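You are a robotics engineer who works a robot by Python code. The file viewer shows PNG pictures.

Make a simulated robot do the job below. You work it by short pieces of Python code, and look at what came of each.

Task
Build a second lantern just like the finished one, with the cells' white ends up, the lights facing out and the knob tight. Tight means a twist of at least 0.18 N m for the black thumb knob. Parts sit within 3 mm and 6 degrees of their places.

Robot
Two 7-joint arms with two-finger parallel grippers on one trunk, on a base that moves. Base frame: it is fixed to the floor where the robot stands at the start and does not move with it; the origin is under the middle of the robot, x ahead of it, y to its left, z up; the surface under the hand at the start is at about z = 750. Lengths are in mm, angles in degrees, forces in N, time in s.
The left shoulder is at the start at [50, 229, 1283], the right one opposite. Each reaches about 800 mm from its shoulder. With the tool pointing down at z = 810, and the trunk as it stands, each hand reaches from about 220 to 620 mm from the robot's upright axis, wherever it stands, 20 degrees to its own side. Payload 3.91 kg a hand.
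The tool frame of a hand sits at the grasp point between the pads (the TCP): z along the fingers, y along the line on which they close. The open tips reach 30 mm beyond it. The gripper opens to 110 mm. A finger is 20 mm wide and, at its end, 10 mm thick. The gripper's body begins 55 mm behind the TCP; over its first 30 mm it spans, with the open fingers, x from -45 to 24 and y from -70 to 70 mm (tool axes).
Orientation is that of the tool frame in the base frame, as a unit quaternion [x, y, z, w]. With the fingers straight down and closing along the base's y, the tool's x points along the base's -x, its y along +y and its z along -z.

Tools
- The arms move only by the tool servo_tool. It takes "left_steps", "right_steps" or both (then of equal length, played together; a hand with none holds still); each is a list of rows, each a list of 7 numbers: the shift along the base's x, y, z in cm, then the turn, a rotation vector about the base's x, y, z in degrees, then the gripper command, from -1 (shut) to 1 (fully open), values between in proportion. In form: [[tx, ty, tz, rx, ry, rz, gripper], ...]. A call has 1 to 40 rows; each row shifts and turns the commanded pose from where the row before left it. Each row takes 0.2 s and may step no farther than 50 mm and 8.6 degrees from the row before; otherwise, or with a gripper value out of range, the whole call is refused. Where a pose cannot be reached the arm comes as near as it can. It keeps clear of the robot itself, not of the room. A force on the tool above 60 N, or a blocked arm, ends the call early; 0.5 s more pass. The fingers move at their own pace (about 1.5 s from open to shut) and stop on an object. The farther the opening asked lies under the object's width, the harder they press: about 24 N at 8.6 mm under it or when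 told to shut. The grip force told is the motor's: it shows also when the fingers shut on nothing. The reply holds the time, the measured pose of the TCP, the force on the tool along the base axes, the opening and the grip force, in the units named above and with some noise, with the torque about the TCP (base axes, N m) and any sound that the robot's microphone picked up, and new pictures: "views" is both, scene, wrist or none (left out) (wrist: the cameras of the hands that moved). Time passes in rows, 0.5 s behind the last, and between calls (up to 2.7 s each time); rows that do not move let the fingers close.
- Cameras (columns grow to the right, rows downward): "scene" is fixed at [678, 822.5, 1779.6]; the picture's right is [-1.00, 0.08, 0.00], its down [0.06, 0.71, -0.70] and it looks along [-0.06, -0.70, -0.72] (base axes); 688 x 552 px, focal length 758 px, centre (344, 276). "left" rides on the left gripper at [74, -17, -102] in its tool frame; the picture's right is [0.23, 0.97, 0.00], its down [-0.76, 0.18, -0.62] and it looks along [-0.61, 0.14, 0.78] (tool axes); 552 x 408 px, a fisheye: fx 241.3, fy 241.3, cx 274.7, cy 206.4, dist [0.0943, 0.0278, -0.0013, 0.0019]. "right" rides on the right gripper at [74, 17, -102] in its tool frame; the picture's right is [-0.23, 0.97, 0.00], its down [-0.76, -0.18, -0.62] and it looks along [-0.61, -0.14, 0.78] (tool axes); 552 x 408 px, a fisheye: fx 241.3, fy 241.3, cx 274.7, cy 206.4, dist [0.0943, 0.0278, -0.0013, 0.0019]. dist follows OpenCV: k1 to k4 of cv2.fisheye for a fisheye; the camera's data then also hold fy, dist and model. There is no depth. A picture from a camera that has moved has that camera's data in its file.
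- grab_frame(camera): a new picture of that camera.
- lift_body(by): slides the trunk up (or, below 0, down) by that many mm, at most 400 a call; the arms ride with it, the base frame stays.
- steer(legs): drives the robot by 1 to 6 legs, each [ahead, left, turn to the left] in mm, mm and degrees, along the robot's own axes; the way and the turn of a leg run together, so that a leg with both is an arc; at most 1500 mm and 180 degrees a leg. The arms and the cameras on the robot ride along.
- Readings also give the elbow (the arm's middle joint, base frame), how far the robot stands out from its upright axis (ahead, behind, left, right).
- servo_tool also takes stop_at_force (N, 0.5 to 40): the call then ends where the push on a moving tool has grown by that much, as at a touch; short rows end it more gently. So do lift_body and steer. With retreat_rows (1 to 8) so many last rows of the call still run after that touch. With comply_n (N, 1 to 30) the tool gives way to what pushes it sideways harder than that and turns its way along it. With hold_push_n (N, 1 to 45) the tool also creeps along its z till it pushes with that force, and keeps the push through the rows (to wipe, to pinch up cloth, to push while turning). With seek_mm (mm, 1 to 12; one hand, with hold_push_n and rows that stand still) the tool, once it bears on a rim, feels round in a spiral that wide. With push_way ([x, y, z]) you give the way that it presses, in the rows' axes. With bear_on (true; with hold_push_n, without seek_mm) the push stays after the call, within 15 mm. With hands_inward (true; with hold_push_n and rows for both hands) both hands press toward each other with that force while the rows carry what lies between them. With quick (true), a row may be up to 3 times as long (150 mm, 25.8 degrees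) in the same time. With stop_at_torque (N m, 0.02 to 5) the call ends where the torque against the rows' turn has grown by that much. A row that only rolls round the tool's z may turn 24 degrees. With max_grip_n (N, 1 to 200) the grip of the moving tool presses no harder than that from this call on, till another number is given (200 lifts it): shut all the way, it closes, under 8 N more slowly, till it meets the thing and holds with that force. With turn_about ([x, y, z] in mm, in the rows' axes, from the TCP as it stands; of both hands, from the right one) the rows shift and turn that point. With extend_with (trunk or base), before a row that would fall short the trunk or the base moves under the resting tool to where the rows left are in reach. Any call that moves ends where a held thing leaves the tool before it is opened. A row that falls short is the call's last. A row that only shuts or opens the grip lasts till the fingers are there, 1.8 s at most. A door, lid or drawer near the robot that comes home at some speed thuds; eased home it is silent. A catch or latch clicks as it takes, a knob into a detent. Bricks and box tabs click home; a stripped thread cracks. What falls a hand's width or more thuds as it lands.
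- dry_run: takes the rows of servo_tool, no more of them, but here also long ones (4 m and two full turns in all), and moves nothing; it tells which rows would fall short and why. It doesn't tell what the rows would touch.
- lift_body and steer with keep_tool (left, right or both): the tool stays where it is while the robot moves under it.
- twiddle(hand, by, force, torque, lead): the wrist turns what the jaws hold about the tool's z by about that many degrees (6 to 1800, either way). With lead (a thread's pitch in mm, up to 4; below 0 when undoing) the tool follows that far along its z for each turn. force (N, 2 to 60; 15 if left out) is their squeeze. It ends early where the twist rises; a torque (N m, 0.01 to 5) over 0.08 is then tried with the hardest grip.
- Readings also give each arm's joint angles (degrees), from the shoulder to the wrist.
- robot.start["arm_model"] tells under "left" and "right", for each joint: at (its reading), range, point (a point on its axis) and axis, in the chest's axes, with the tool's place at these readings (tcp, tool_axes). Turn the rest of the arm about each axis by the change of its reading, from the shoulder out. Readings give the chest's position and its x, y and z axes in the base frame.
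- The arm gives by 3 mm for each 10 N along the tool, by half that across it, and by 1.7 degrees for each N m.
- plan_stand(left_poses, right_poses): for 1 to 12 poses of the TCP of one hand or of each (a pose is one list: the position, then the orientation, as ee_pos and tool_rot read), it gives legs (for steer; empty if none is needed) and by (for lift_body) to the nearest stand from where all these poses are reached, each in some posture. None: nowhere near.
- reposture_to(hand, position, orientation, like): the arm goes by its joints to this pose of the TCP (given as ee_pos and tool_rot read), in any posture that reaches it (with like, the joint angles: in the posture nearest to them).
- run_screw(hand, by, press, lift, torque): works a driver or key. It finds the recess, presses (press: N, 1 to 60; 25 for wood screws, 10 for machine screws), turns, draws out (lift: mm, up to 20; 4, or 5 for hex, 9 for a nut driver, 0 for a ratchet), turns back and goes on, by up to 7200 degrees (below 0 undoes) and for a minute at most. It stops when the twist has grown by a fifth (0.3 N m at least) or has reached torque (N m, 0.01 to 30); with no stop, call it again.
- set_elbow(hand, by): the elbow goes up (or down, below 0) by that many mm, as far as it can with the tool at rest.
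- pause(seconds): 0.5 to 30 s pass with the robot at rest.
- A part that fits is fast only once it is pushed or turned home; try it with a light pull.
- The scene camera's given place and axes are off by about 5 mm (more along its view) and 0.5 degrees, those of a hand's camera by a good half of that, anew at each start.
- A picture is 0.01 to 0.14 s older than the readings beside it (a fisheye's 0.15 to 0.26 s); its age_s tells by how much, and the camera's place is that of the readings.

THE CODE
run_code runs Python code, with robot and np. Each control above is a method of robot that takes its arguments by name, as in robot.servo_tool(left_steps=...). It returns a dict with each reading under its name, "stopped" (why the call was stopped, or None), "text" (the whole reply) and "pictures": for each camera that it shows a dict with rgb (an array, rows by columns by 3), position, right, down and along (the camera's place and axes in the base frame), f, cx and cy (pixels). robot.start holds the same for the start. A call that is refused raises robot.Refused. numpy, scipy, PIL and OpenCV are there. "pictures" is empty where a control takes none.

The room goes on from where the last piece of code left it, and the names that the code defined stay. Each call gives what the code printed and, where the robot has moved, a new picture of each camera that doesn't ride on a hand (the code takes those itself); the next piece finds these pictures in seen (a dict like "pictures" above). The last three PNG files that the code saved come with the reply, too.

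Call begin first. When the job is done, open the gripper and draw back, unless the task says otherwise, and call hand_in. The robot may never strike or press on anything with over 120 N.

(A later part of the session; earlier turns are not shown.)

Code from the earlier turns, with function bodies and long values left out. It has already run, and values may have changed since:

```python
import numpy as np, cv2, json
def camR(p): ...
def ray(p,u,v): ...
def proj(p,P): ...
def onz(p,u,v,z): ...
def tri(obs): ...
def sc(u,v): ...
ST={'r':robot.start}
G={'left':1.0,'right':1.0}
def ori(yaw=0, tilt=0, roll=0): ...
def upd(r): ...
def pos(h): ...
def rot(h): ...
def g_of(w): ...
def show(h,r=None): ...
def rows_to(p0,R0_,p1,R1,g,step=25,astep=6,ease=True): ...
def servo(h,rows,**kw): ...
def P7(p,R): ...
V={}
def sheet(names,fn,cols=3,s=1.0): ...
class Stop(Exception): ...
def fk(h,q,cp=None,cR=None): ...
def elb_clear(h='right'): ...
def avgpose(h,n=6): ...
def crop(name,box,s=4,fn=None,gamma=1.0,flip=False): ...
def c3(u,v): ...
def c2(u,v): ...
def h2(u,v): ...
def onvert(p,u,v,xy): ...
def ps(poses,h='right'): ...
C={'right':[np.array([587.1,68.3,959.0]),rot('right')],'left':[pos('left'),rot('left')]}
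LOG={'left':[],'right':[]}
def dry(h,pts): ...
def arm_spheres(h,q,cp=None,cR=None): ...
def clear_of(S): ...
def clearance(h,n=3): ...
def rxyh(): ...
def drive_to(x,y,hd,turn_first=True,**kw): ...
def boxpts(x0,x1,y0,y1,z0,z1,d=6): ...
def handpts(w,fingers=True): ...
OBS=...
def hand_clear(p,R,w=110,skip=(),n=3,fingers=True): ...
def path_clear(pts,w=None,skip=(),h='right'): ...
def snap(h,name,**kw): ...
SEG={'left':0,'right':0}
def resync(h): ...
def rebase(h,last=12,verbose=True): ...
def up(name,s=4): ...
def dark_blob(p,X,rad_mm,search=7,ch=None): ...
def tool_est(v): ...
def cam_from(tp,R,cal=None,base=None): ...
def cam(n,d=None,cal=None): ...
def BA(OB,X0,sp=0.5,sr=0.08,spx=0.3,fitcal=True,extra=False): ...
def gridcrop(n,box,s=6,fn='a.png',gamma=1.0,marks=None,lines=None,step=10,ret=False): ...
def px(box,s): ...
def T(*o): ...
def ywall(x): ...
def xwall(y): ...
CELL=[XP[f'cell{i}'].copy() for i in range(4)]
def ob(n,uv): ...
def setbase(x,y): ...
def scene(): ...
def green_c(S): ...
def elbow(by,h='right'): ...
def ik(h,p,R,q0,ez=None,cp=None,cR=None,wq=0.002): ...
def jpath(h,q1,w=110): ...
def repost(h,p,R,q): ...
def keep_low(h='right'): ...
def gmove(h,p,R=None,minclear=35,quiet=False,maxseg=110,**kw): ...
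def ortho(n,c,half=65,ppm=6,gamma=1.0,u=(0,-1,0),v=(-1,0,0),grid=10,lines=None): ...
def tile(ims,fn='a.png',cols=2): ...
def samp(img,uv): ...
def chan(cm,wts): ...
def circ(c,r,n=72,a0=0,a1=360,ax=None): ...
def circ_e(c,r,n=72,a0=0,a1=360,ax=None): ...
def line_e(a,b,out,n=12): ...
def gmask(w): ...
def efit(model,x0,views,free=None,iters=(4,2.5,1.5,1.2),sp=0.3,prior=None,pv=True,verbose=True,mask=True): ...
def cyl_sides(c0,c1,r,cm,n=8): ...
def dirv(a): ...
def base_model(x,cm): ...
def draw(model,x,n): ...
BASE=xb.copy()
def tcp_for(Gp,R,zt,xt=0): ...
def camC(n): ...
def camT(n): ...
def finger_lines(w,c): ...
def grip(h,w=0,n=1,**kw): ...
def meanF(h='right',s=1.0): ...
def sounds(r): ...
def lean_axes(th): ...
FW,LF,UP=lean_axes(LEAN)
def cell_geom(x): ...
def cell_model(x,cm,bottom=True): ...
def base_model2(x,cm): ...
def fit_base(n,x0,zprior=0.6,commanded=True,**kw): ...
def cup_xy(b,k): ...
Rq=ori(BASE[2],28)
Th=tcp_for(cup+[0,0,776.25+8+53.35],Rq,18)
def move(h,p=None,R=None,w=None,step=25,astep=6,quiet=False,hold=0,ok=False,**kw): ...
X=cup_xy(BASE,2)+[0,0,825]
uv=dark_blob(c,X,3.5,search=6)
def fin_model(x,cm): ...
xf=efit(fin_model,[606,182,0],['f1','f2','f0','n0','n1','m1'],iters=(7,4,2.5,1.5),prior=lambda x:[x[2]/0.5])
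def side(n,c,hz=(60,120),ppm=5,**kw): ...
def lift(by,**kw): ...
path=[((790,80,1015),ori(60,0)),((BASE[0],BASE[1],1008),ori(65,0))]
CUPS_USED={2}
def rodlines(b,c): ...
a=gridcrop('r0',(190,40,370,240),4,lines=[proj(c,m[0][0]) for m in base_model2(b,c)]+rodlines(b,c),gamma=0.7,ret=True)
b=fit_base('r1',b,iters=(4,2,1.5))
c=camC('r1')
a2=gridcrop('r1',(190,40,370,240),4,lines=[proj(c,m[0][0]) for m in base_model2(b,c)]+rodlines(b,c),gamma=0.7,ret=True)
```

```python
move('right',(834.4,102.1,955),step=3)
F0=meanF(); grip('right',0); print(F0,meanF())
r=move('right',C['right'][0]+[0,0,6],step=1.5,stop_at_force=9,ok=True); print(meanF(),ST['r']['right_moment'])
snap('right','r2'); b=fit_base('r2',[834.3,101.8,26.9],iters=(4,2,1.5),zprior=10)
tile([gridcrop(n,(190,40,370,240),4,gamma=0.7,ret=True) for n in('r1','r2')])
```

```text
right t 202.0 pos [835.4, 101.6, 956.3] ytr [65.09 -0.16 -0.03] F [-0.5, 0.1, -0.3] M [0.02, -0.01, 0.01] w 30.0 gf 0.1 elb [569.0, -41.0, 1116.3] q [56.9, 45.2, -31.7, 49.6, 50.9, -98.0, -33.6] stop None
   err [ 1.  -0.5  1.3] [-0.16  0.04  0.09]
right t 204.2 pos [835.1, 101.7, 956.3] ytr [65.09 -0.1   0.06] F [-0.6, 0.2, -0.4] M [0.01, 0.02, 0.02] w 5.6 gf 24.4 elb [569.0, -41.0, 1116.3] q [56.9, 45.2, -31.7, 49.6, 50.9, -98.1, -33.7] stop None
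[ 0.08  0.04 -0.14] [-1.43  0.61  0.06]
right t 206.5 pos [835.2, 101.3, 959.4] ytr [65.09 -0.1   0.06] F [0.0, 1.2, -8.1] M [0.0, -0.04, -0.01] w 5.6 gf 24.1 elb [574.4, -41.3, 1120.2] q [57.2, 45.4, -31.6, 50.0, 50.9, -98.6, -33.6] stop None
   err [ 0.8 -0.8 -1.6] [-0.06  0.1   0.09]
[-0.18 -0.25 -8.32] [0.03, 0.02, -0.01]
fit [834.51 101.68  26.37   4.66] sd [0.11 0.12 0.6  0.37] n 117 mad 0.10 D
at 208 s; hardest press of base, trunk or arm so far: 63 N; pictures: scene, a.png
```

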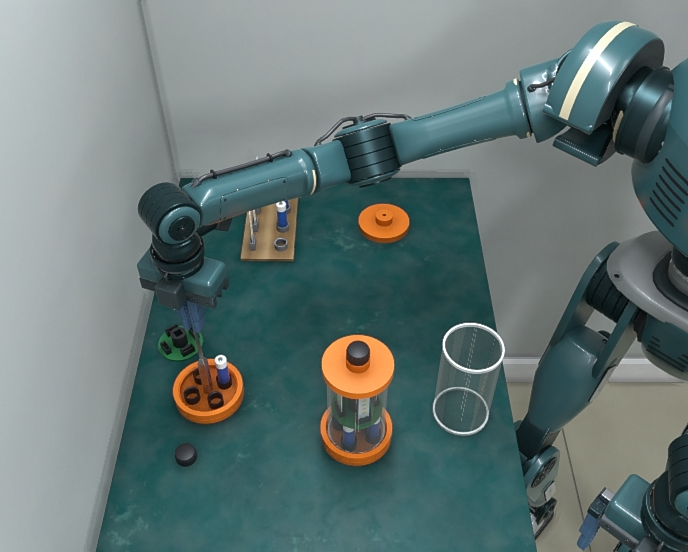

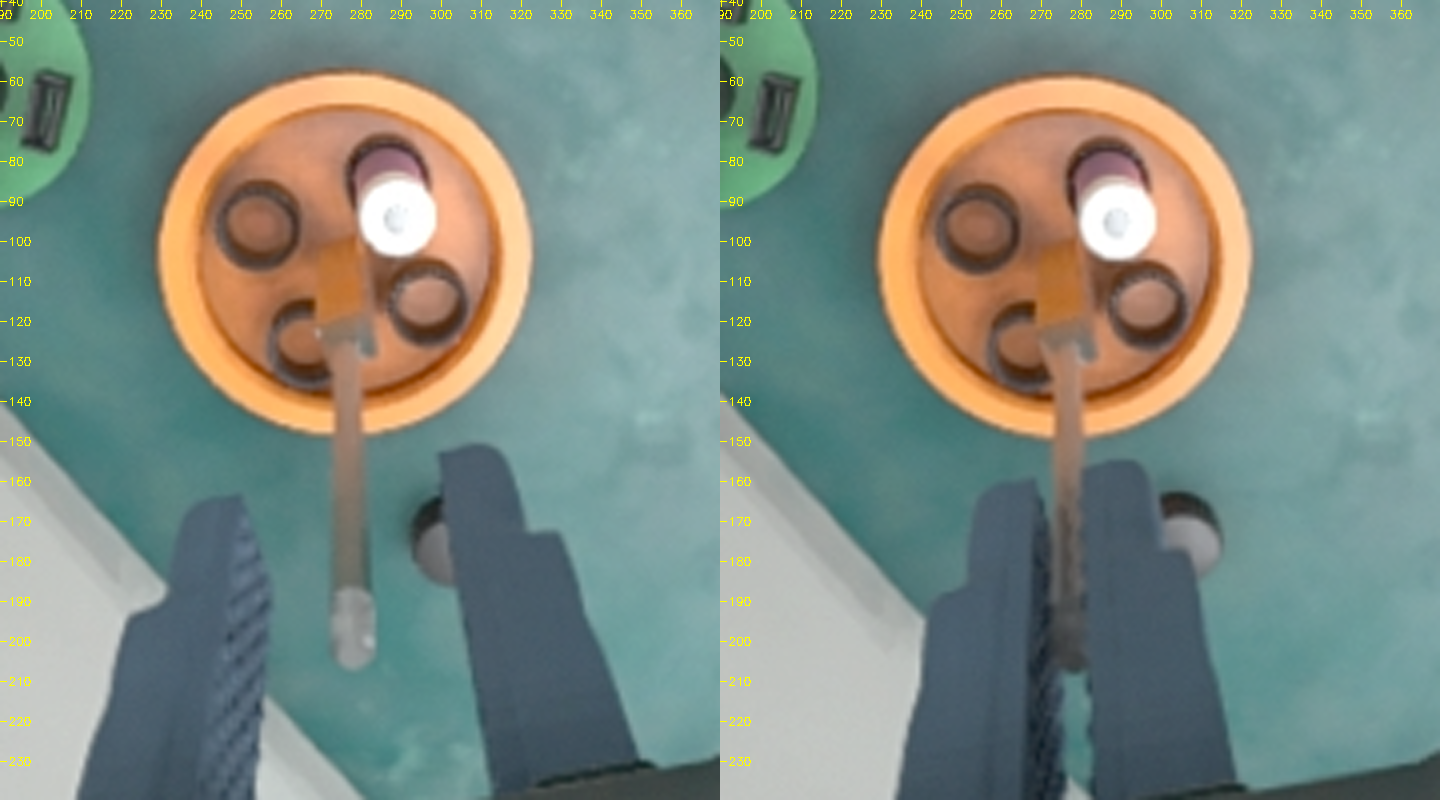

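```python
move('right',C['right'][0]+[0,0,3],step=1.5)
move('right',(808,76,964),ori(-25,0),step=4,astep=3)
print(meanF())
r=move('right',(808,76,955),step=1.5); print(meanF())
snap('right','r3'); b=fit_base('r3',[808,76,26.9-90],iters=(4,2,1.5),zprior=10)
gridcrop('r3',(190,40,370,240),4,gamma=0.7)
```

```text
right t 209.9 pos [834.3, 102.0, 965.6] ytr [65.09 -0.1   0.06] F [0.2, 0.9, -8.2] M [0.02, -0.03, 0.01] w 5.6 gf 24.0 elb [570.6, -40.4, 1117.4] q [57.5, 45.7, -31.4, 50.8, 51.0, -99.5, -33.2] stop None
   err [-0.1 -0.1  1.6] [-0.06  0.1   0.09]
right t 216.6 pos [805.9, 76.5, 964.8] ytr [-24.82  -0.34  -0.07] F [-0.2, -0.7, -8.4] M [0.0, -0.03, 0.0] w 5.6 gf 24.2 elb [552.9, -64.9, 1083.2] q [44.8, 46.6, -14.7, 64.5, 45.3, -106.8, 57.4] stop None
   err [-2.1  0.5  0.8] [0.07 0.34 0.18]
[ 0.01  0.03 -8.34]
right t 219.2 pos [807.0, 77.0, 955.9] ytr [-24.6   -0.47   0.01] F [0.2, 0.0, -8.5] M [-0.01, -0.02, -0.04] w 5.6 gf 24.2 elb [552.6, -68.1, 1081.9] q [44.0, 46.2, -14.7, 64.0, 45.1, -105.6, 57.2] stop None
   err [-1.   1.   0.9] [0.21 0.42 0.4 ]
[-0.22 -0.21 -8.09]
fit [806.59  76.41 -62.93  -1.35] sd [0.13 0.12 0.45 0.39] n 120 mad 0.11 D
at 221 s; hardest press of base, trunk or arm so far: 63 N; pictures: scene, a.png
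```

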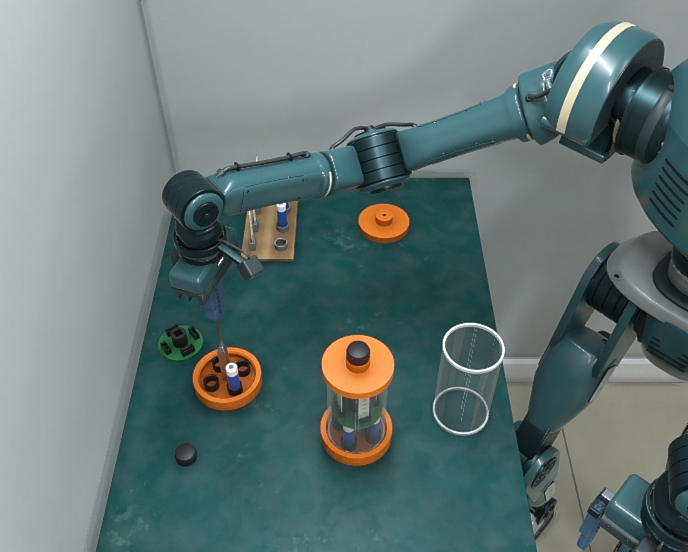

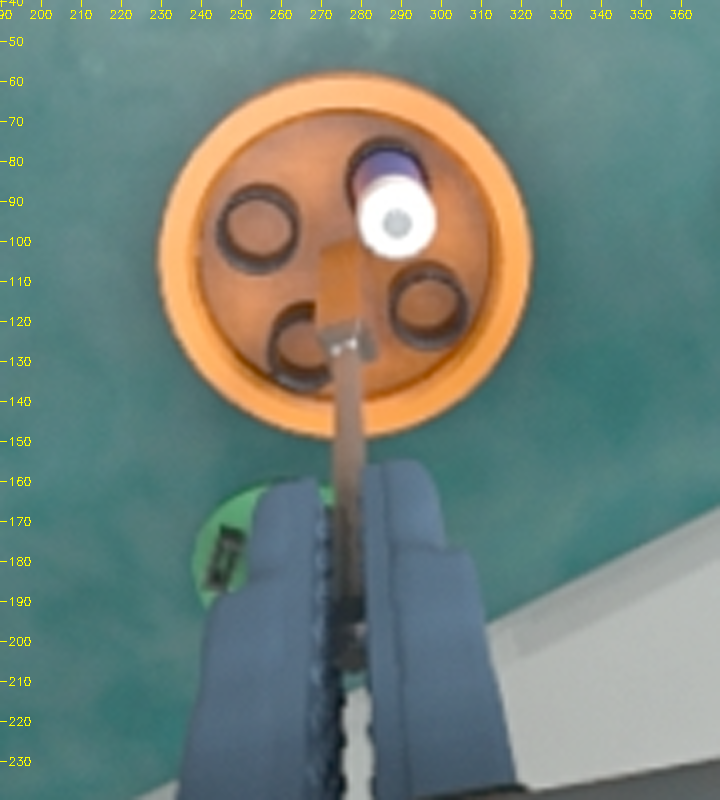

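```python
def set_down(maxd=8,f=6,tol=1.8):
    r=move('right',C['right'][0]-[0,0,maxd],step=0.7,stop_at_force=f,ok=True,quiet=True); F=meanF(); print('F',F)
    for i in range(5):
        if F[2]>-tol: break
        move('right',C['right'][0]-[0,0,max(0.5,-F[2]*0.2)],step=0.7,quiet=True); F=meanF(); print('F',F)
    return F
F=set_down()
assert F[2]>-2.5
r=grip('right',30); print(sounds(r))
move('right',C['right'][0]+[0,0,55],step=12)
snap('right','r4'); b=fit_base('r4',[806.6,76.4,26.9-90],iters=(4,2,1.5),commanded=False)
```

```text
right t 222.9 pos [805.3, 76.3, 955.3] ytr [-24.82  -0.     0.  ] F [0.8, -0.1, -6.9] M [0.03, -0.08, -0.03] w 5.6 gf 23.7 elb [549.9, -69.2, 1080.3] q [43.5, 46.3, -14.6, 64.6, 45.0, -105.4, 57.5] stop stopped in row 8 (right hand): the force on the tool changed by as much as was asked; the commanded pose now lies on the row's line, as far along as the tool got
   err [-2.7  0.3  8.3] [0.   0.   0.18]
F [ 0.89 -0.13 -7.28]
F [ 1.37  0.2  -2.99]
F [ 1.41  0.61 -2.69]
F [ 1.5   0.63 -2.5 ]
F [ 0.2   0.39 -0.27]
right t 232.1 pos [805.3, 76.6, 955.5] ytr [-24.71  -0.14   0.09] F [0.7, 0.3, -0.2] M [0.01, 0.02, -0.01] w 29.5 gf 0.0 elb [553.0, -70.6, 1080.9] q [43.8, 46.1, -14.7, 64.1, 44.9, -105.5, 57.2] stop None
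['hardest press of base, trunk or arm so far: 63 N', 'stops so far: 4']
right t 233.7 pos [807.1, 75.3, 1007.7] ytr [-24.82  -0.25   0.06] F [-0.3, 0.8, 0.0] M [0.05, 0.0, 0.04] w 29.5 gf 0.0 elb [560.8, -66.2, 1099.7] q [49.5, 48.0, -16.3, 65.2, 46.6, -111.1, 58.0] stop None
   err [-0.9  -0.7   0.49] [0.16 0.2  0.18]
fit [805.04  76.83 -58.77  -0.16] sd [0.13 0.12 0.59 0.39] n 131 mad 0.14 D
at 234 s; hardest press of base, trunk or arm so far: 63 N; pictures: scene
```

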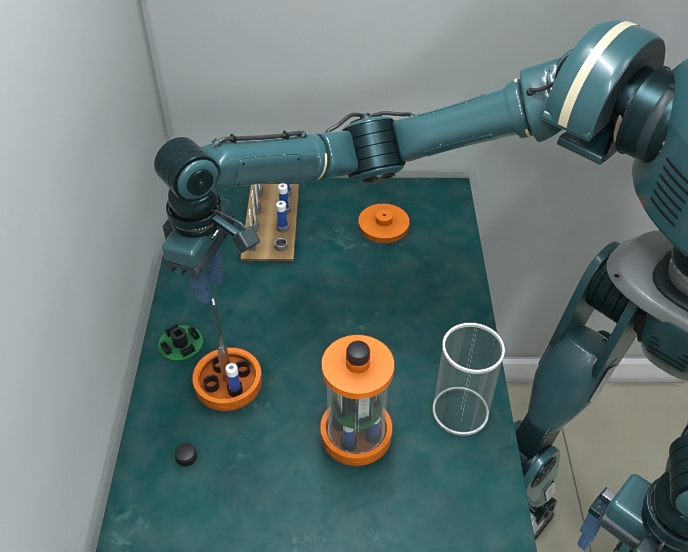

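```python
BASE[:3]=[805.1,76.8,-63.0]; setbase(*BASE[:2]); OBS.pop('cell0',None)
def pick_cell(i,yaw,via):
    Rp=ori(yaw,28); Tp=tcp_for(np.r_[CELL[i][:2],810],Rp,18)
    path=via+[(Tp+[0,0,80],Rp),(Tp+[0,0,35],Rp)]
    G['right']=g_of(34)
    pc=path_clear(path,w=34); hc=hand_clear(Tp,Rp,34,n=4); d=dry('right',path+[(Tp,Rp)]); print(pc,hc,d)
    assert min(v for _,v in pc)>6 and 'every row' in d and min(v for k,v in hc)>5
    for p,R in path: gmove('right',p,R,quiet=True)
    n=f'pc{i}'; snap('right',n); c=camC(n)
    uv=dark_blob(c,CELL[i],3.5,search=5); off=onz(c,*uv,821.65)-CELL[i]; off2=onz(cam(n),*uv,821.65)-CELL[i]; print('off',off,off2,'recent err',np.mean(LOG['right'][-3:],0))
    assert np.linalg.norm(off)<4
    # part of the offset along the view comes from a height error: take it from the readings
    ez=np.mean([l[2] for l in LOG['right'][-4:]]); ez=0.6*np.clip(ez,-2,2)
    Gp=onz(c,*uv,821.65-ez); Tp=tcp_for(Gp-[0,0,11.65],Rp,18)
    move('right',Tp,step=8,stop_at_force=6,quiet=True)
    snap('right',n+'a'); xa=efit(lambda x,c:cell_model(x,c,False),[0,0,0,0,0,8.94,14.5,65],[camT(n+'a')],free=[1,2,4],pv=False,mask=False,iters=(3,2,1.5))
    assert abs(xa[1])<2 and abs(xa[2])<2
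    r=grip('right',0); print(meanF(),sounds(r)); assert 15<r['right_grip_width']<19
    move('right',Tp+[0,0,25],step=5,stop_at_force=10,quiet=True)
    move('right',Tp+[0,0,60],step=15,quiet=True); OBS.pop(f'cell{i}',None)
    snap('right',n+'b'); xh=efit(cell_model,[0,0,0,0,0,8.94,14.5,64.86],[camT(n+'b')],free=[1,2,4,7],pv=False,mask=False,iters=(3,2,1.5))
    tile([gridcrop(m,(170,50,390,260),3,ret=True) for m in(n,n+'a',n+'b')],'a.png',3)
    return xh
xh=pick_cell(1,-5.1,[((740,-20,1000),ori(-10,15))])
```

```text
[('rod', 11.6), ('strip1', 49.4), ('cell1', 10.6)] [('cell1', 7.0), ('cell2', 10.4), ('strip1', 33.7), ('strip0', 37.5)] every row is in reach
elbow [489.4, -217.7, 1103.2] [-1.2, 67.8, 12.9, 103.0, 57.4, -97.6, 56.6] [('side', 150), ('rod', 210), ('back', 212)]
off [ 0.31  0.11 -0.  ] [ 0.28  1.08 -0.  ] recent err [-1.49  1.28 -0.52  0.08  0.    0.04]
fit [ 0.    0.26  1.06  0.   -0.35  8.94 14.5  65.  ] sd [0.16 0.09 0.29] n 67 mad 0.37 D 
right t 247.2 pos [696.1, -279.7, 826.9] ytr [-4.98 28.15  0.07] F [0.8, 0.6, 1.2] M [0.01, 0.01, 0.0] w 17.1 gf 23.8 elb [309.9, -246.8, 1014.8] q [-35.5, 34.5, 53.0, 85.8, 46.5, -60.2, 2.9] stop None
[-0.12 -0.09  0.11] ['hardest press of base, trunk or arm so far: 63 N', 'stops so far: 4']
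fit [ 0.   -0.36  1.14  0.   -0.32  8.94 14.5  63.62] sd [0.15 0.09 0.2  0.19] n 79 mad 0.24 D
at 253 s; hardest press of base, trunk or arm so far: 63 N; pictures: scene, a.png
```

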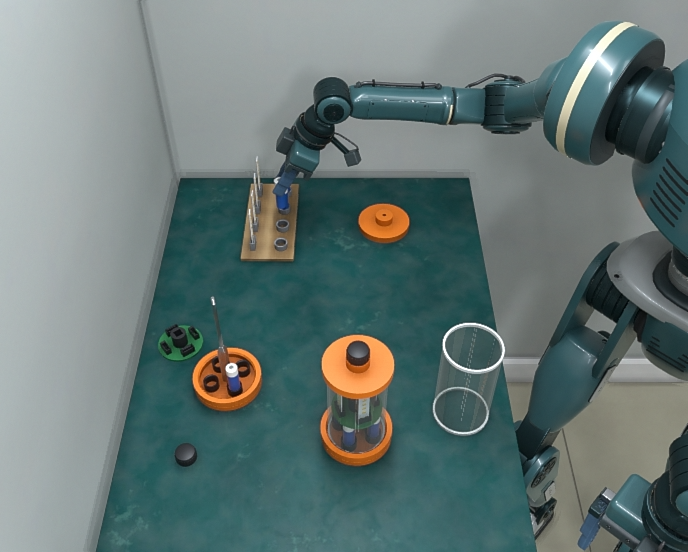

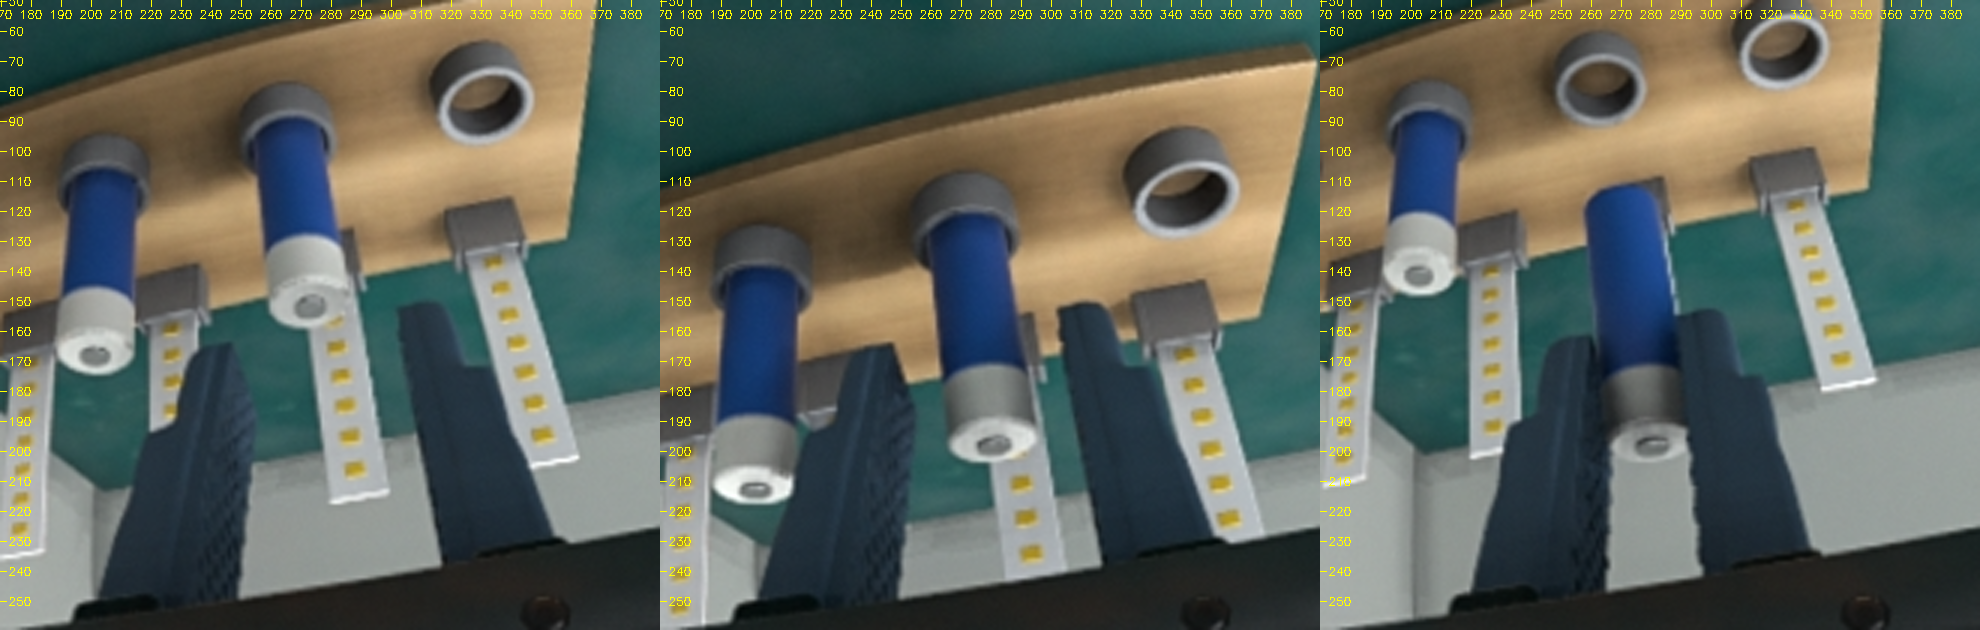

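```python
def fit_cell(n,pa=0.3):
    return efit(cell_model,[0,0,0,0,0,8.94,14.5,64.86],[camT(n)],free=[0,1,2,3,4],pv=False,mask=False,iters=(4,2,1.5),prior=lambda x:[x[3]/pa])
x0_=fit_cell('p3'); xh=fit_cell('pc1b')
def cell_bottom(x):
    top,ax=cell_geom(x); return top-ax*64.86
print(cell_bottom(x0_)@np.array([FW,LF,UP]).T,cell_bottom(xh)@np.array([FW,LF,UP]).T)
def front_cup(b,yaw=27):
    k=int(round((yaw+180-b[2])/90))%4; return k
def hover_cell(xh,via,tag):
    global CUPS_USED
    k=front_cup(BASE); yaw=(BASE[2]+90*k-180+180)%360-180; Rq=ori(yaw,28); Bt=cell_bottom(xh)
    Th=cup_xy(BASE,k)+[0,0,776.25+12]-Rq.apply(Bt)
    path=via+[(Th+Rq.apply([0,0,-40]),Rq),(Th,Rq)]
    pc=path_clear(path,w=18); d=dry('right',path+[(Th-[0,0,32],Rq)]); print(k,yaw,pc,d); assert 'every row' in d and min(v for _,v in pc)>4
    for p,R in path: gmove('right',p,R,quiet=True)
    b=BASE[:3]
    for j,zh in enumerate((6,3)):
        n=f'{tag}{j}'; snap('right',n); b=fit_base(n,b,iters=(4,2.5,1.5,1.2),zprior=1.5)
        Ra=tool_est(V[n])[1]; cur=C['right'][0]+Ra.apply(Bt); tgt=cup_xy(b,k)+[0,0,776.25+b[3]+zh]
        print('bottom-cup',cur-tgt+[0,0,zh]); assert np.linalg.norm((cur-tgt)[:2])<4
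        move('right',C['right'][0]+tgt-cur,step=3,quiet=True,stop_at_force=4)
    n=f'{tag}2'; snap('right',n); b=fit_base(n,b,iters=(3,1.5,1.2),zprior=1.5)
    cur=C['right'][0]+tool_est(V[n])[1].apply(Bt); rel=cur-(cup_xy(b,k)+[0,0,776.25+b[3]]); print('bottom-cup',rel)
    c=camC(n); gridcrop(n,(180,60,380,240),5,lines=[proj(c,m[0][0]) for m in base_model2(b,c)]+[(proj(camT(n),m[0][0]),(0,255,0)) for m in cell_model(xh,camT(n))],gamma=0.7)
    return rel,b
rel,b=hover_cell(xh,[((705,-130,905),ori(10,28))],'qa')
```

```text
fit [-0.03 -0.37 -0.24 -0.01 -0.24  8.94 14.5  64.86] sd [0.51 0.15 0.31 0.24 0.18] n 74 mad 0.10 D 
fit [ 2.93 -0.51 -0.64  0.06 -0.24  8.94 14.5  64.86] sd [0.54 0.14 0.32 0.24 0.17] n 79 mad 0.12 D 
[  8.44  -0.09 -69.34] [ 11.31  -0.24 -69.74]
3 27.0 [('strip1', 35.6), ('rod', 32.3), ('post', 9.6)] every row is in reach
fit [808.    75.41 -63.07   0.36] sd [0.18 0.09 0.45 0.21] n 93 mad 0.10 D 
bottom-cup [-2.99  1.21 11.61]
fit [808.22  76.77 -63.36  -0.18] sd [0.18 0.09 0.46 0.21] n 90 mad 0.11 D 
bottom-cup [-0.27 -1.46  6.53]
fit [808.4   77.27 -63.43  -0.07] sd [0.18 0.09 0.53 0.21] n 90 mad 0.10 D 
bottom-cup [-0.17 -0.56  2.89]
at 264 s; hardest press of base, trunk or arm so far: 63 N; pictures: scene, a.png
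```

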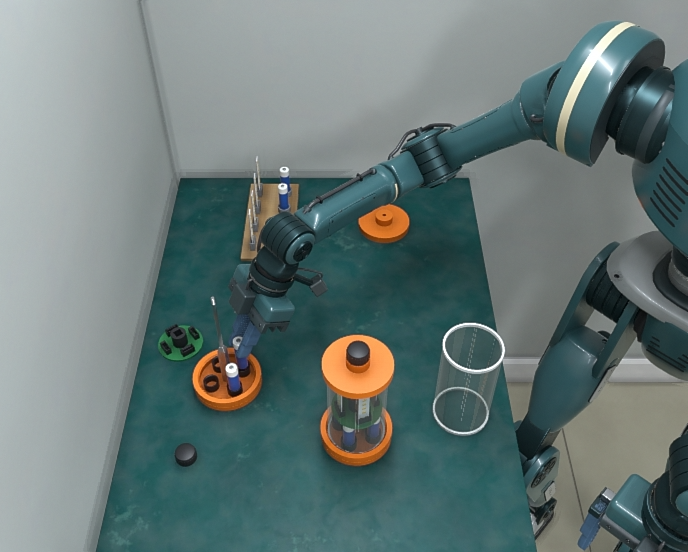

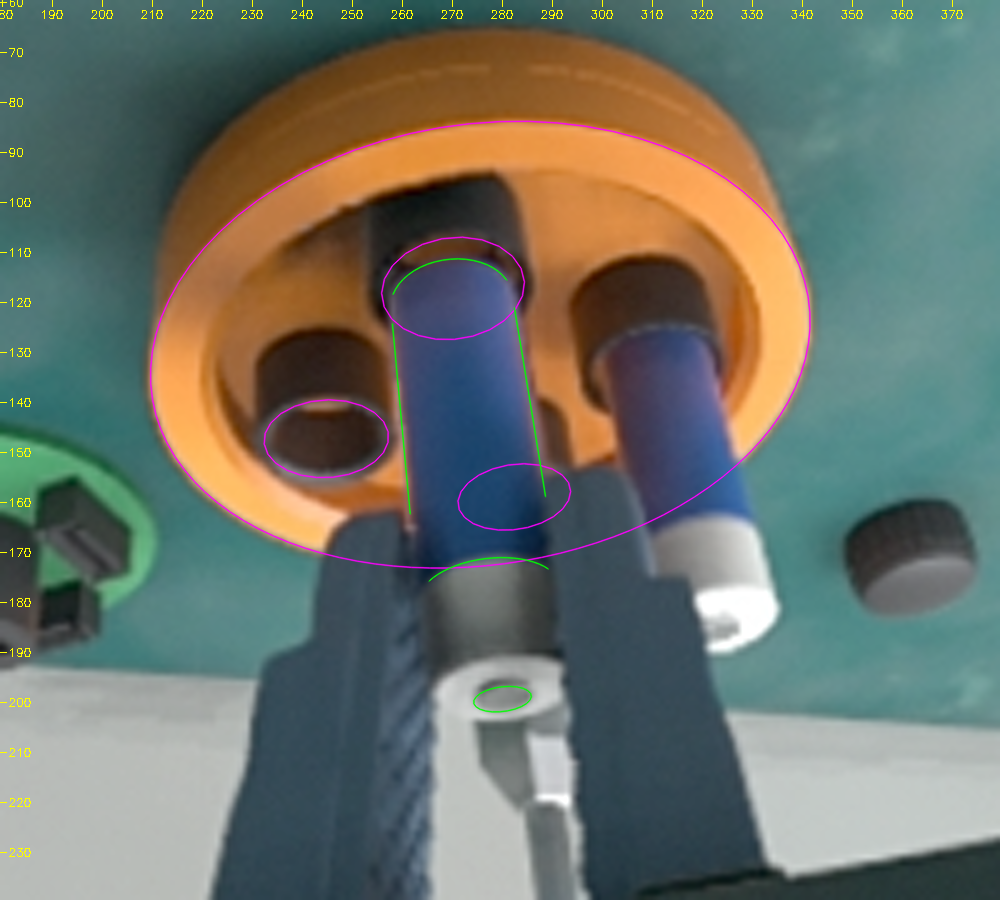

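```python
def insert_cell(rel,tag):
    z0=C['right'][0][2]; zr0=pos('right')[2]; p=C['right'][0]-np.r_[rel[:2]*0.7,0]
    r=move('right',p-[0,0,rel[2]+12],step=2,stop_at_force=4,ok=True,quiet=True)
    if not r['stopped']: r=move('right',p-[0,0,rel[2]+22],step=1,stop_at_force=4,ok=True,quiet=True)
    F=meanF(); snap('right',tag); b=fit_base(tag,BASE[:3],iters=(5,2.5,1.5,1.2),zprior=3)
    xh2=fit_cell(tag) if False else xh
    cur=C['right'][0]+tool_est(V[tag])[1].apply(cell_bottom(xh2)); depth=776.25+b[3]-cur[2]
    print('F',F,'depth in cup',depth,'by readings',zr0-pos('right')[2]-rel[2])
    return depth
def release_cell(tag):
    Rq=C['right'][1]; r=grip('right',28); print(sounds(r))
    move('right',C['right'][0]+Rq.apply([0,0,-45]),step=10,stop_at_force=5,quiet=True)
    snap('right',tag); b=fit_base(tag,BASE[:3],iters=(5,2.5,1.5,1.2),zprior=1.5,commanded=False); BASE[:3]=b[:3]; setbase(*b[:2])
    c=cam(tag); k=front_cup(BASE); X=cup_xy(BASE,k)+[0,0,825]; CUPS_USED.add(k)
    uv=dark_blob(c,X,3.5,search=6); print('cell top',None if uv is None else onvert(c,*uv,X[:2])-[0,0,b[3]])
    gridcrop(tag,(180,60,380,240),5,'b.png',gamma=0.7)
depth=insert_cell(rel,'qa3')
if depth>14: release_cell('qa4')
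```

```text
right t 267.8 pos [771.5, 60.4, 831.7] ytr [27.21 27.97 -0.1 ] F [0.6, -0.1, 0.9] M [0.0, -0.03, 0.01] w 17.1 gf 23.7 elb [444.4, -154.6, 1001.1] q [2.5, 44.2, 1.9, 87.1, 38.0, -64.5, 12.6] stop stopped in row 8 (right hand): the force on the tool changed by as much as was asked; the commanded pose now lies on the row's line, as far along as the tool got
   err [-1.79  0.63  7.74] [-0.09 -0.01  0.16]
fit [808.47  77.11 -63.57   0.87] sd [0.17 0.09 0.53 0.18] n 76 mad 0.10 D 
F [ 0.58 -0.1   0.29] depth in cup 15.173688872734488 by readings 14.605583416954232
right t 270.4 pos [771.5, 60.5, 831.6] ytr [27.21 27.97 -0.1 ] F [-0.5, -0.8, 0.1] M [-0.01, -0.01, -0.01] w 27.9 gf 0.0 elb [444.4, -154.6, 1001.1] q [2.5, 44.1, 1.9, 87.1, 38.0, -64.5, 12.6] stop None
['hardest press of base, trunk or arm so far: 63 N', 'stops so far: 4']
fit [807.94  76.87 -62.76   0.03] sd [0.22 0.11 0.55 0.24] n 105 mad 0.11 D 
cell top [782.82  64.45 825.04]
at 273 s; hardest press of base, trunk or arm so far: 63 N; pictures: scene, b.png
```

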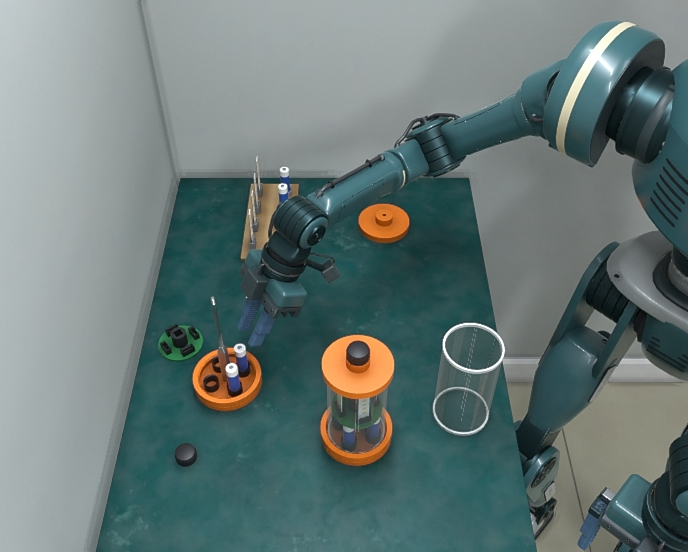

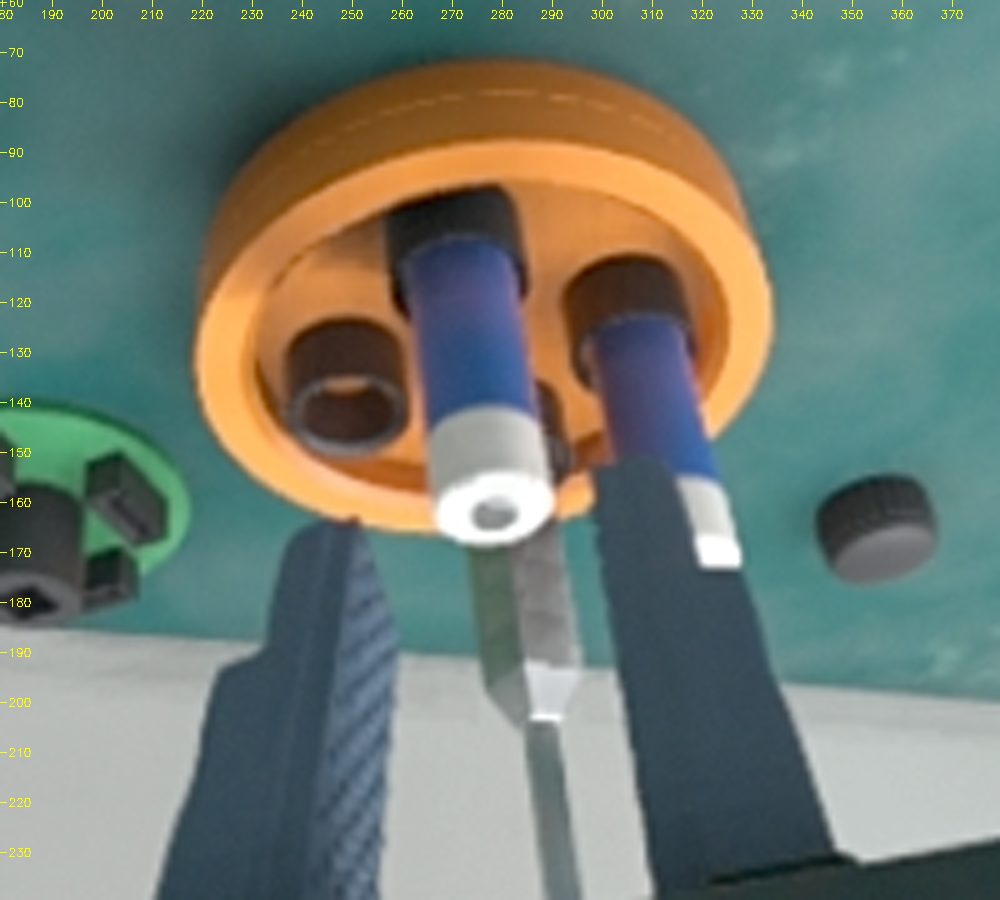

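```python
rebase('right',last=15)
def turn_base(ang,y0,tag,dest=None):
    G['right']=g_of(30)
    p=C['right'][0]
    if p[2]<990:
        back=np.r_[BASE[:2],0]-75*dirv(35); gmove('right',back+[0,0,940],ori(40,22),quiet=True); gmove('right',np.r_[BASE[:2],0]-45*dirv(35)+[0,0,1012],ori(y0,5),quiet=True)
    gmove('right',(BASE[0],BASE[1],1008),ori(y0,0),quiet=True)
    snap('right',tag+'0'); b=fit_base(tag+'0',BASE,iters=(5,3,2,1.5)); assert np.hypot(*(b[:2]-BASE[:2]))<5
    move('right',(b[0],b[1],957),step=10,stop_at_force=4,quiet=True)
    snap('right',tag+'1'); b=fit_base(tag+'1',np.r_[b[:2],BASE[2]],iters=(4,2,1.5))
    z=955+b[3]; move('right',(b[0],b[1],z),step=3,quiet=True)
    r=grip('right',0); print(meanF()); assert 4<r['right_grip_width']<8
    move('right',(b[0],b[1],z+9),step=1.5,quiet=True); F=meanF(); print('carry',F); assert F[2]<-7
    dest=b[:2] if dest is None else dest
    move('right',(dest[0],dest[1],z+9),ori(y0+ang,0),step=4,astep=3,quiet=True)
    move('right',(dest[0],dest[1],z+1),step=1.5,quiet=True)
    for i in range(8):
        F=meanF(s=0.8)
        if F[2]>-1.8: break
        move('right',C['right'][0]-[0,0,np.clip(-F[2]*0.2,0.6,1.6)],step=0.8,quiet=True)
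    print('set down',F,C['right'][0]); assert F[2]>-2.5
    r=grip('right',30); print(sounds(r))
    move('right',np.r_[C['right'][0][:2],1008],step=12,quiet=True)
    snap('right',tag+'2'); b=fit_base(tag+'2',[dest[0],dest[1],BASE[2]+ang],iters=(4,2,1.5),commanded=False)
    BASE[:3]=[b[0],b[1],BASE[2]+ang]; setbase(*b[:2])
    tile([gridcrop(tag+s,(190,40,370,240),4,gamma=0.7,ret=True) for s in'12'])
turn_base(-90,65,'ta')
```

```text
rebase [-1.84  0.53 -0.61 -0.04  0.02  0.14] sd [0.61 1.08 1.06 0.13 0.13 0.05] 15
fit [806.66  76.76 -60.14   0.73] sd [0.12 0.13 0.64 0.39] n 113 mad 0.11 D 
fit [806.35  77.62 -62.52  -0.17] sd [0.11 0.11 0.61 0.33] n 108 mad 0.10 D 
right t 282.8 pos [806.3, 77.9, 954.0] ytr [64.84 -0.1   0.06] F [-0.3, -0.3, -0.1] M [-0.06, -0.01, -0.03] w 5.8 gf 24.0 elb [556.1, -82.9, 1096.4] q [46.4, 50.4, -24.5, 63.7, 53.2, -101.5, -29.2] stop None
[-0.41 -0.29 -0.16]
carry [ 0.13  0.09 -8.72]
set down [-1.    0.33 -0.49] [806.35  77.62 951.91]
right t 304.4 pos [805.8, 76.8, 955.4] ytr [-24.6   -0.34  -0.07] F [1.1, -0.1, 0.2] M [0.03, 0.02, 0.02] w 30.0 gf 0.1 elb [548.5, -59.5, 1071.7] q [43.0, 43.4, -9.8, 64.0, 39.9, -107.2, 55.0] stop None
['hardest press of base, trunk or arm so far: 63 N', 'stops so far: 4']
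fit [ 804.53   78.28 -147.83   -0.52] sd [0.13 0.12 0.66 0.39] n 107 mad 0.10 D
at 307 s; hardest press of base, trunk or arm so far: 63 N; pictures: scene, a.png
```

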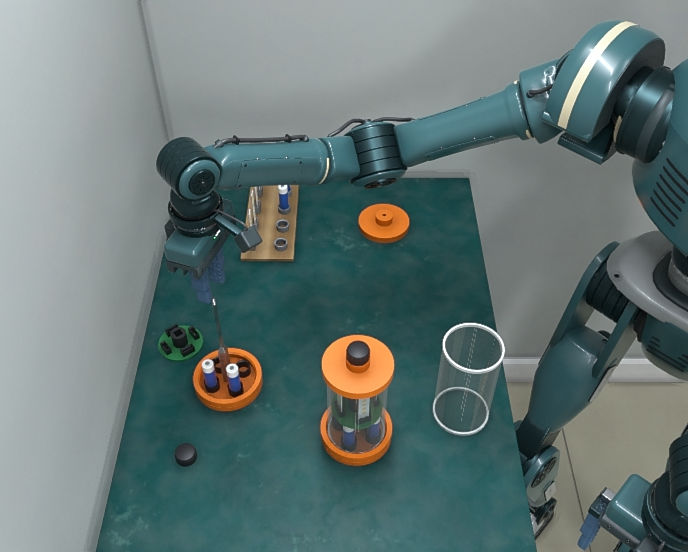

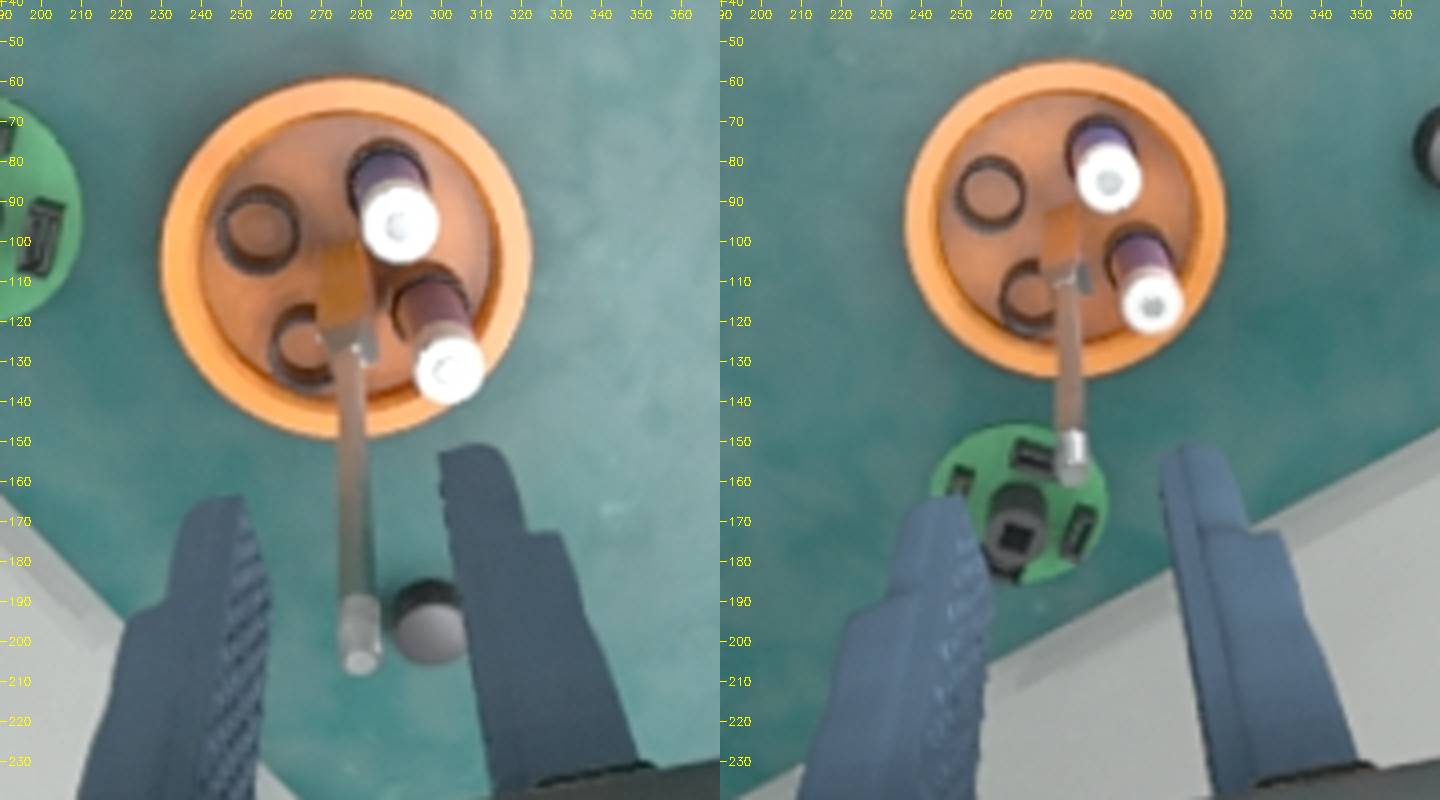

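```python
xh=pick_cell(2,-5.1,[((780,40,1012),ori(-20,5)),((735,-40,990),ori(-10,15))])
xh=fit_cell('pc2b')
rel,b=hover_cell(xh,[((705,-130,905),ori(10,28))],'qb')
```

```text
[('rod', 15.3), ('rod', 30.6), ('side', 43.2), ('cell2', 10.6)] [('cell2', 7.0), ('cell3', 10.4), ('strip2', 33.7), ('strip3', 37.5)] every row is in reach
elbow [469.5, -223.8, 1088.7] [-7.4, 63.2, 21.1, 103.7, 53.6, -98.6, 52.2] [('side', 144), ('rod', 212), ('back', 216)]
off [ 1.2   2.13 -0.04] [ 0.94  2.85 -0.04] recent err [-0.86 -0.42  0.52  0.23  0.21  0.15]
fit [ 0.   -2.06 -0.36  0.   -0.09  8.94 14.5  65.  ] sd [0.13 0.07 0.22] n 65 mad 0.11 D 
Traceback (most recent call last):
  File "code56", line 2, in <module>
    xh=pick_cell(2,-5.1,[((780,40,1012),ori(-20,5)),((735,-40,990),ori(-10,15))])
  File "code52", line 18, in pick_cell
    assert abs(xa[1])<2 and abs(xa[2])<2
           ^^^^^^^^^^^^^^^^^^^^^^^^^^^^^
AssertionError
at 320 s; hardest press of base, trunk or arm so far: 63 N; pictures: scene
```

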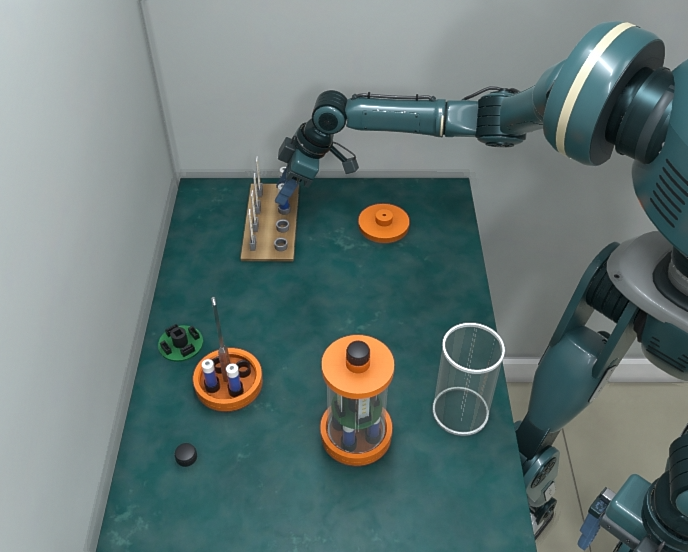

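```python
c=cam('pc2'); uv=dark_blob(c,CELL[2],3.5,search=5); uv3=dark_blob(c,CELL[3],3.5,search=5); print(uv,uv3, onz(c,*uv3,821.65)-CELL[3])
a=gridcrop('pc2',(180,100,320,220),6,ret=True,marks=[uv,proj(c,CELL[2]),proj(c,CELL[3])])
c=cam('pc2a'); b_=gridcrop('pc2a',(180,110,320,230),6,ret=True,marks=[proj(c,CELL[2]),proj(c,CELL[3])])
tile([a,b_]); show('right'); print(C['right'][0],clearance('right'))
```

```text
[277.26 151.13] [201.58 167.77] [0.06 0.8  0.05]
right t 320.4 pos [694.5, -330.4, 826.6] ytr [-5.25 27.67  0.23] F [0.3, -1.2, 0.1] M [-0.04, 0.01, -0.05] w 33.8 gf 0.1 elb [316.6, -244.2, 1016.6] q [-34.0, 35.5, 59.1, 77.1, 50.7, -60.9, -8.3] stop None
[ 694.37 -329.87  825.81] [('side', 66), ('cell2', 145), ('cell3', 151)]
at 320 s; hardest press of base, trunk or arm so far: 63 N; pictures: a.png
```

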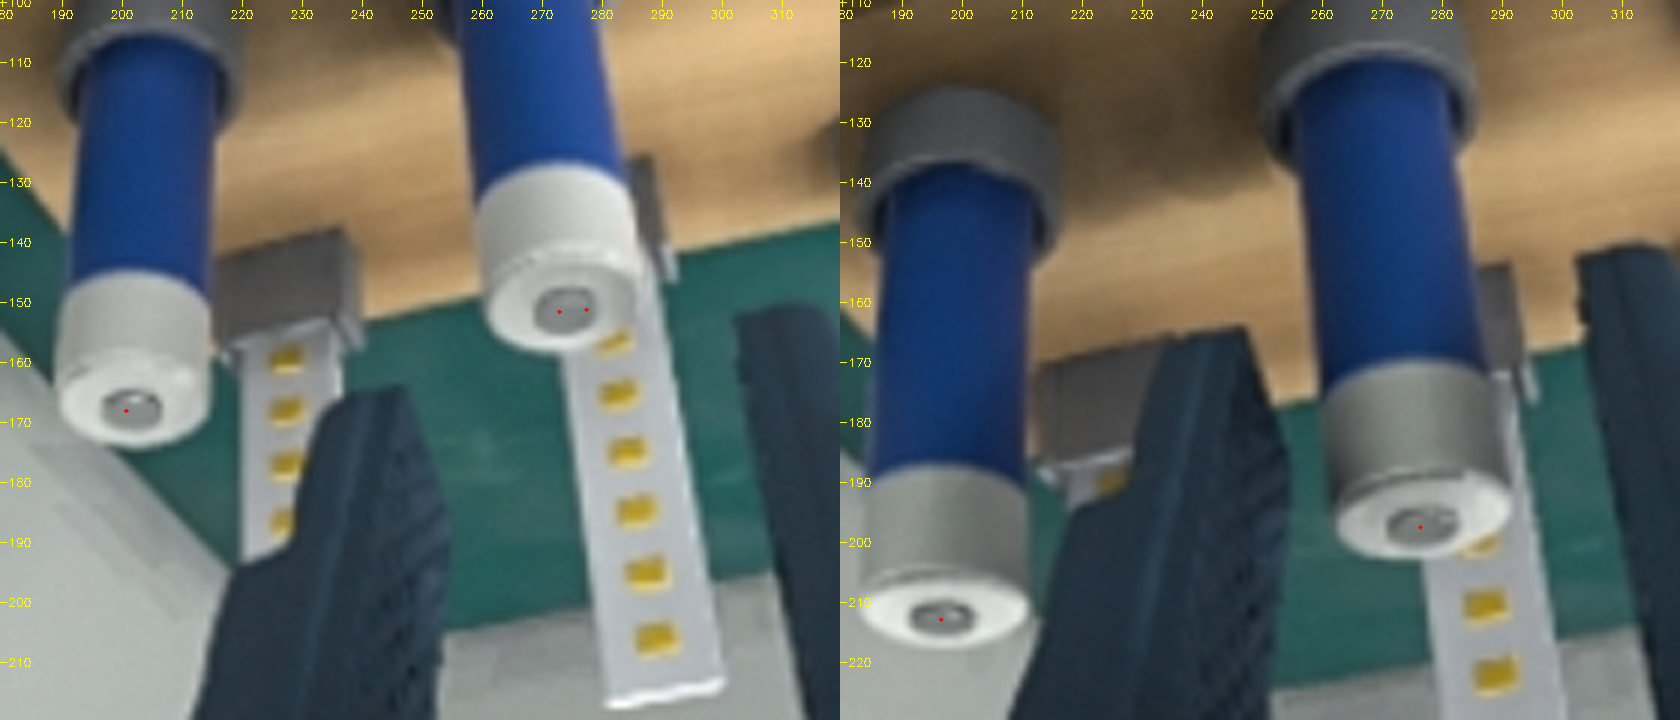

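```python
def centre_and_lift(i):
    n=f'pc{i}'; Rp=C['right'][1]
    for j in range(3):
        snap('right',n+'a'); xa=efit(lambda x,c:cell_model(x,c,False),[0,0,0,0,0,8.94,14.5,65],[camT(n+'a')],free=[1,2,4],pv=False,mask=False,iters=(5,3,2,1.5))
        assert abs(xa[1])<4 and abs(xa[2])<3
        if abs(xa[1]+0.4)<0.7: break
        move('right',C['right'][0]+Rp.apply(LF)*(xa[1]+0.4),step=2,quiet=True)
    Tp=C['right'][0].copy()
    r=grip('right',0); print(meanF(),sounds(r)); assert 15<r['right_grip_width']<19
    move('right',Tp+[0,0,25],step=5,stop_at_force=10,quiet=True)
    move('right',Tp+[0,0,60],step=15,quiet=True); OBS.pop(f'cell{i}',None)
    snap('right',n+'b'); return fit_cell(n+'b')
xh=centre_and_lift(2)
rel,b=hover_cell(xh,[((705,-130,905),ori(10,28))],'qb')
```

```text
fit [ 0.   -2.03 -0.37  0.   -0.19  8.94 14.5  65.  ] sd [0.13 0.07 0.23] n 66 mad 0.13 D 
fit [ 0.   -1.02  0.47  0.   -0.08  8.94 14.5  65.  ] sd [0.13 0.07 0.23] n 67 mad 0.13 D 
right t 323.2 pos [693.9, -331.8, 825.6] ytr [-5.13 27.68  0.2 ] F [-0.3, -0.4, -0.4] M [0.0, 0.03, 0.0] w 16.8 gf 23.8 elb [316.9, -243.2, 1014.9] q [-34.0, 35.6, 59.1, 76.7, 50.8, -60.7, -8.5] stop None
[-0.04 -0.36 -0.06] ['hardest press of base, trunk or arm so far: 63 N', 'stops so far: 4']
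fit [ 0.82 -0.41  0.02  0.01  0.01  8.94 14.5  64.86] sd [0.53 0.15 0.31 0.24 0.18] n 76 mad 0.13 D 
0 27.23889294814444 [('strip2', 33.9), ('rod', 30.3), ('post', 7.8)] every row is in reach
fit [ 805.62   78.49 -152.29    1.  ] sd [0.17 0.09 0.46 0.21] n 91 mad 0.10 D 
bottom-cup [-1.2  -0.2  10.99]
fit [ 806.62   77.91 -152.11    1.03] sd [0.17 0.09 0.51 0.2 ] n 91 mad 0.10 D 
bottom-cup [-1.01  0.7   5.98]
fit [ 806.     78.54 -152.31    0.73] sd [0.17 0.09 0.5  0.2 ] n 89 mad 0.10 D 
bottom-cup [ 0.59 -0.73  3.29]
at 340 s; hardest press of base, trunk or arm so far: 63 N; pictures: scene, a.png
```

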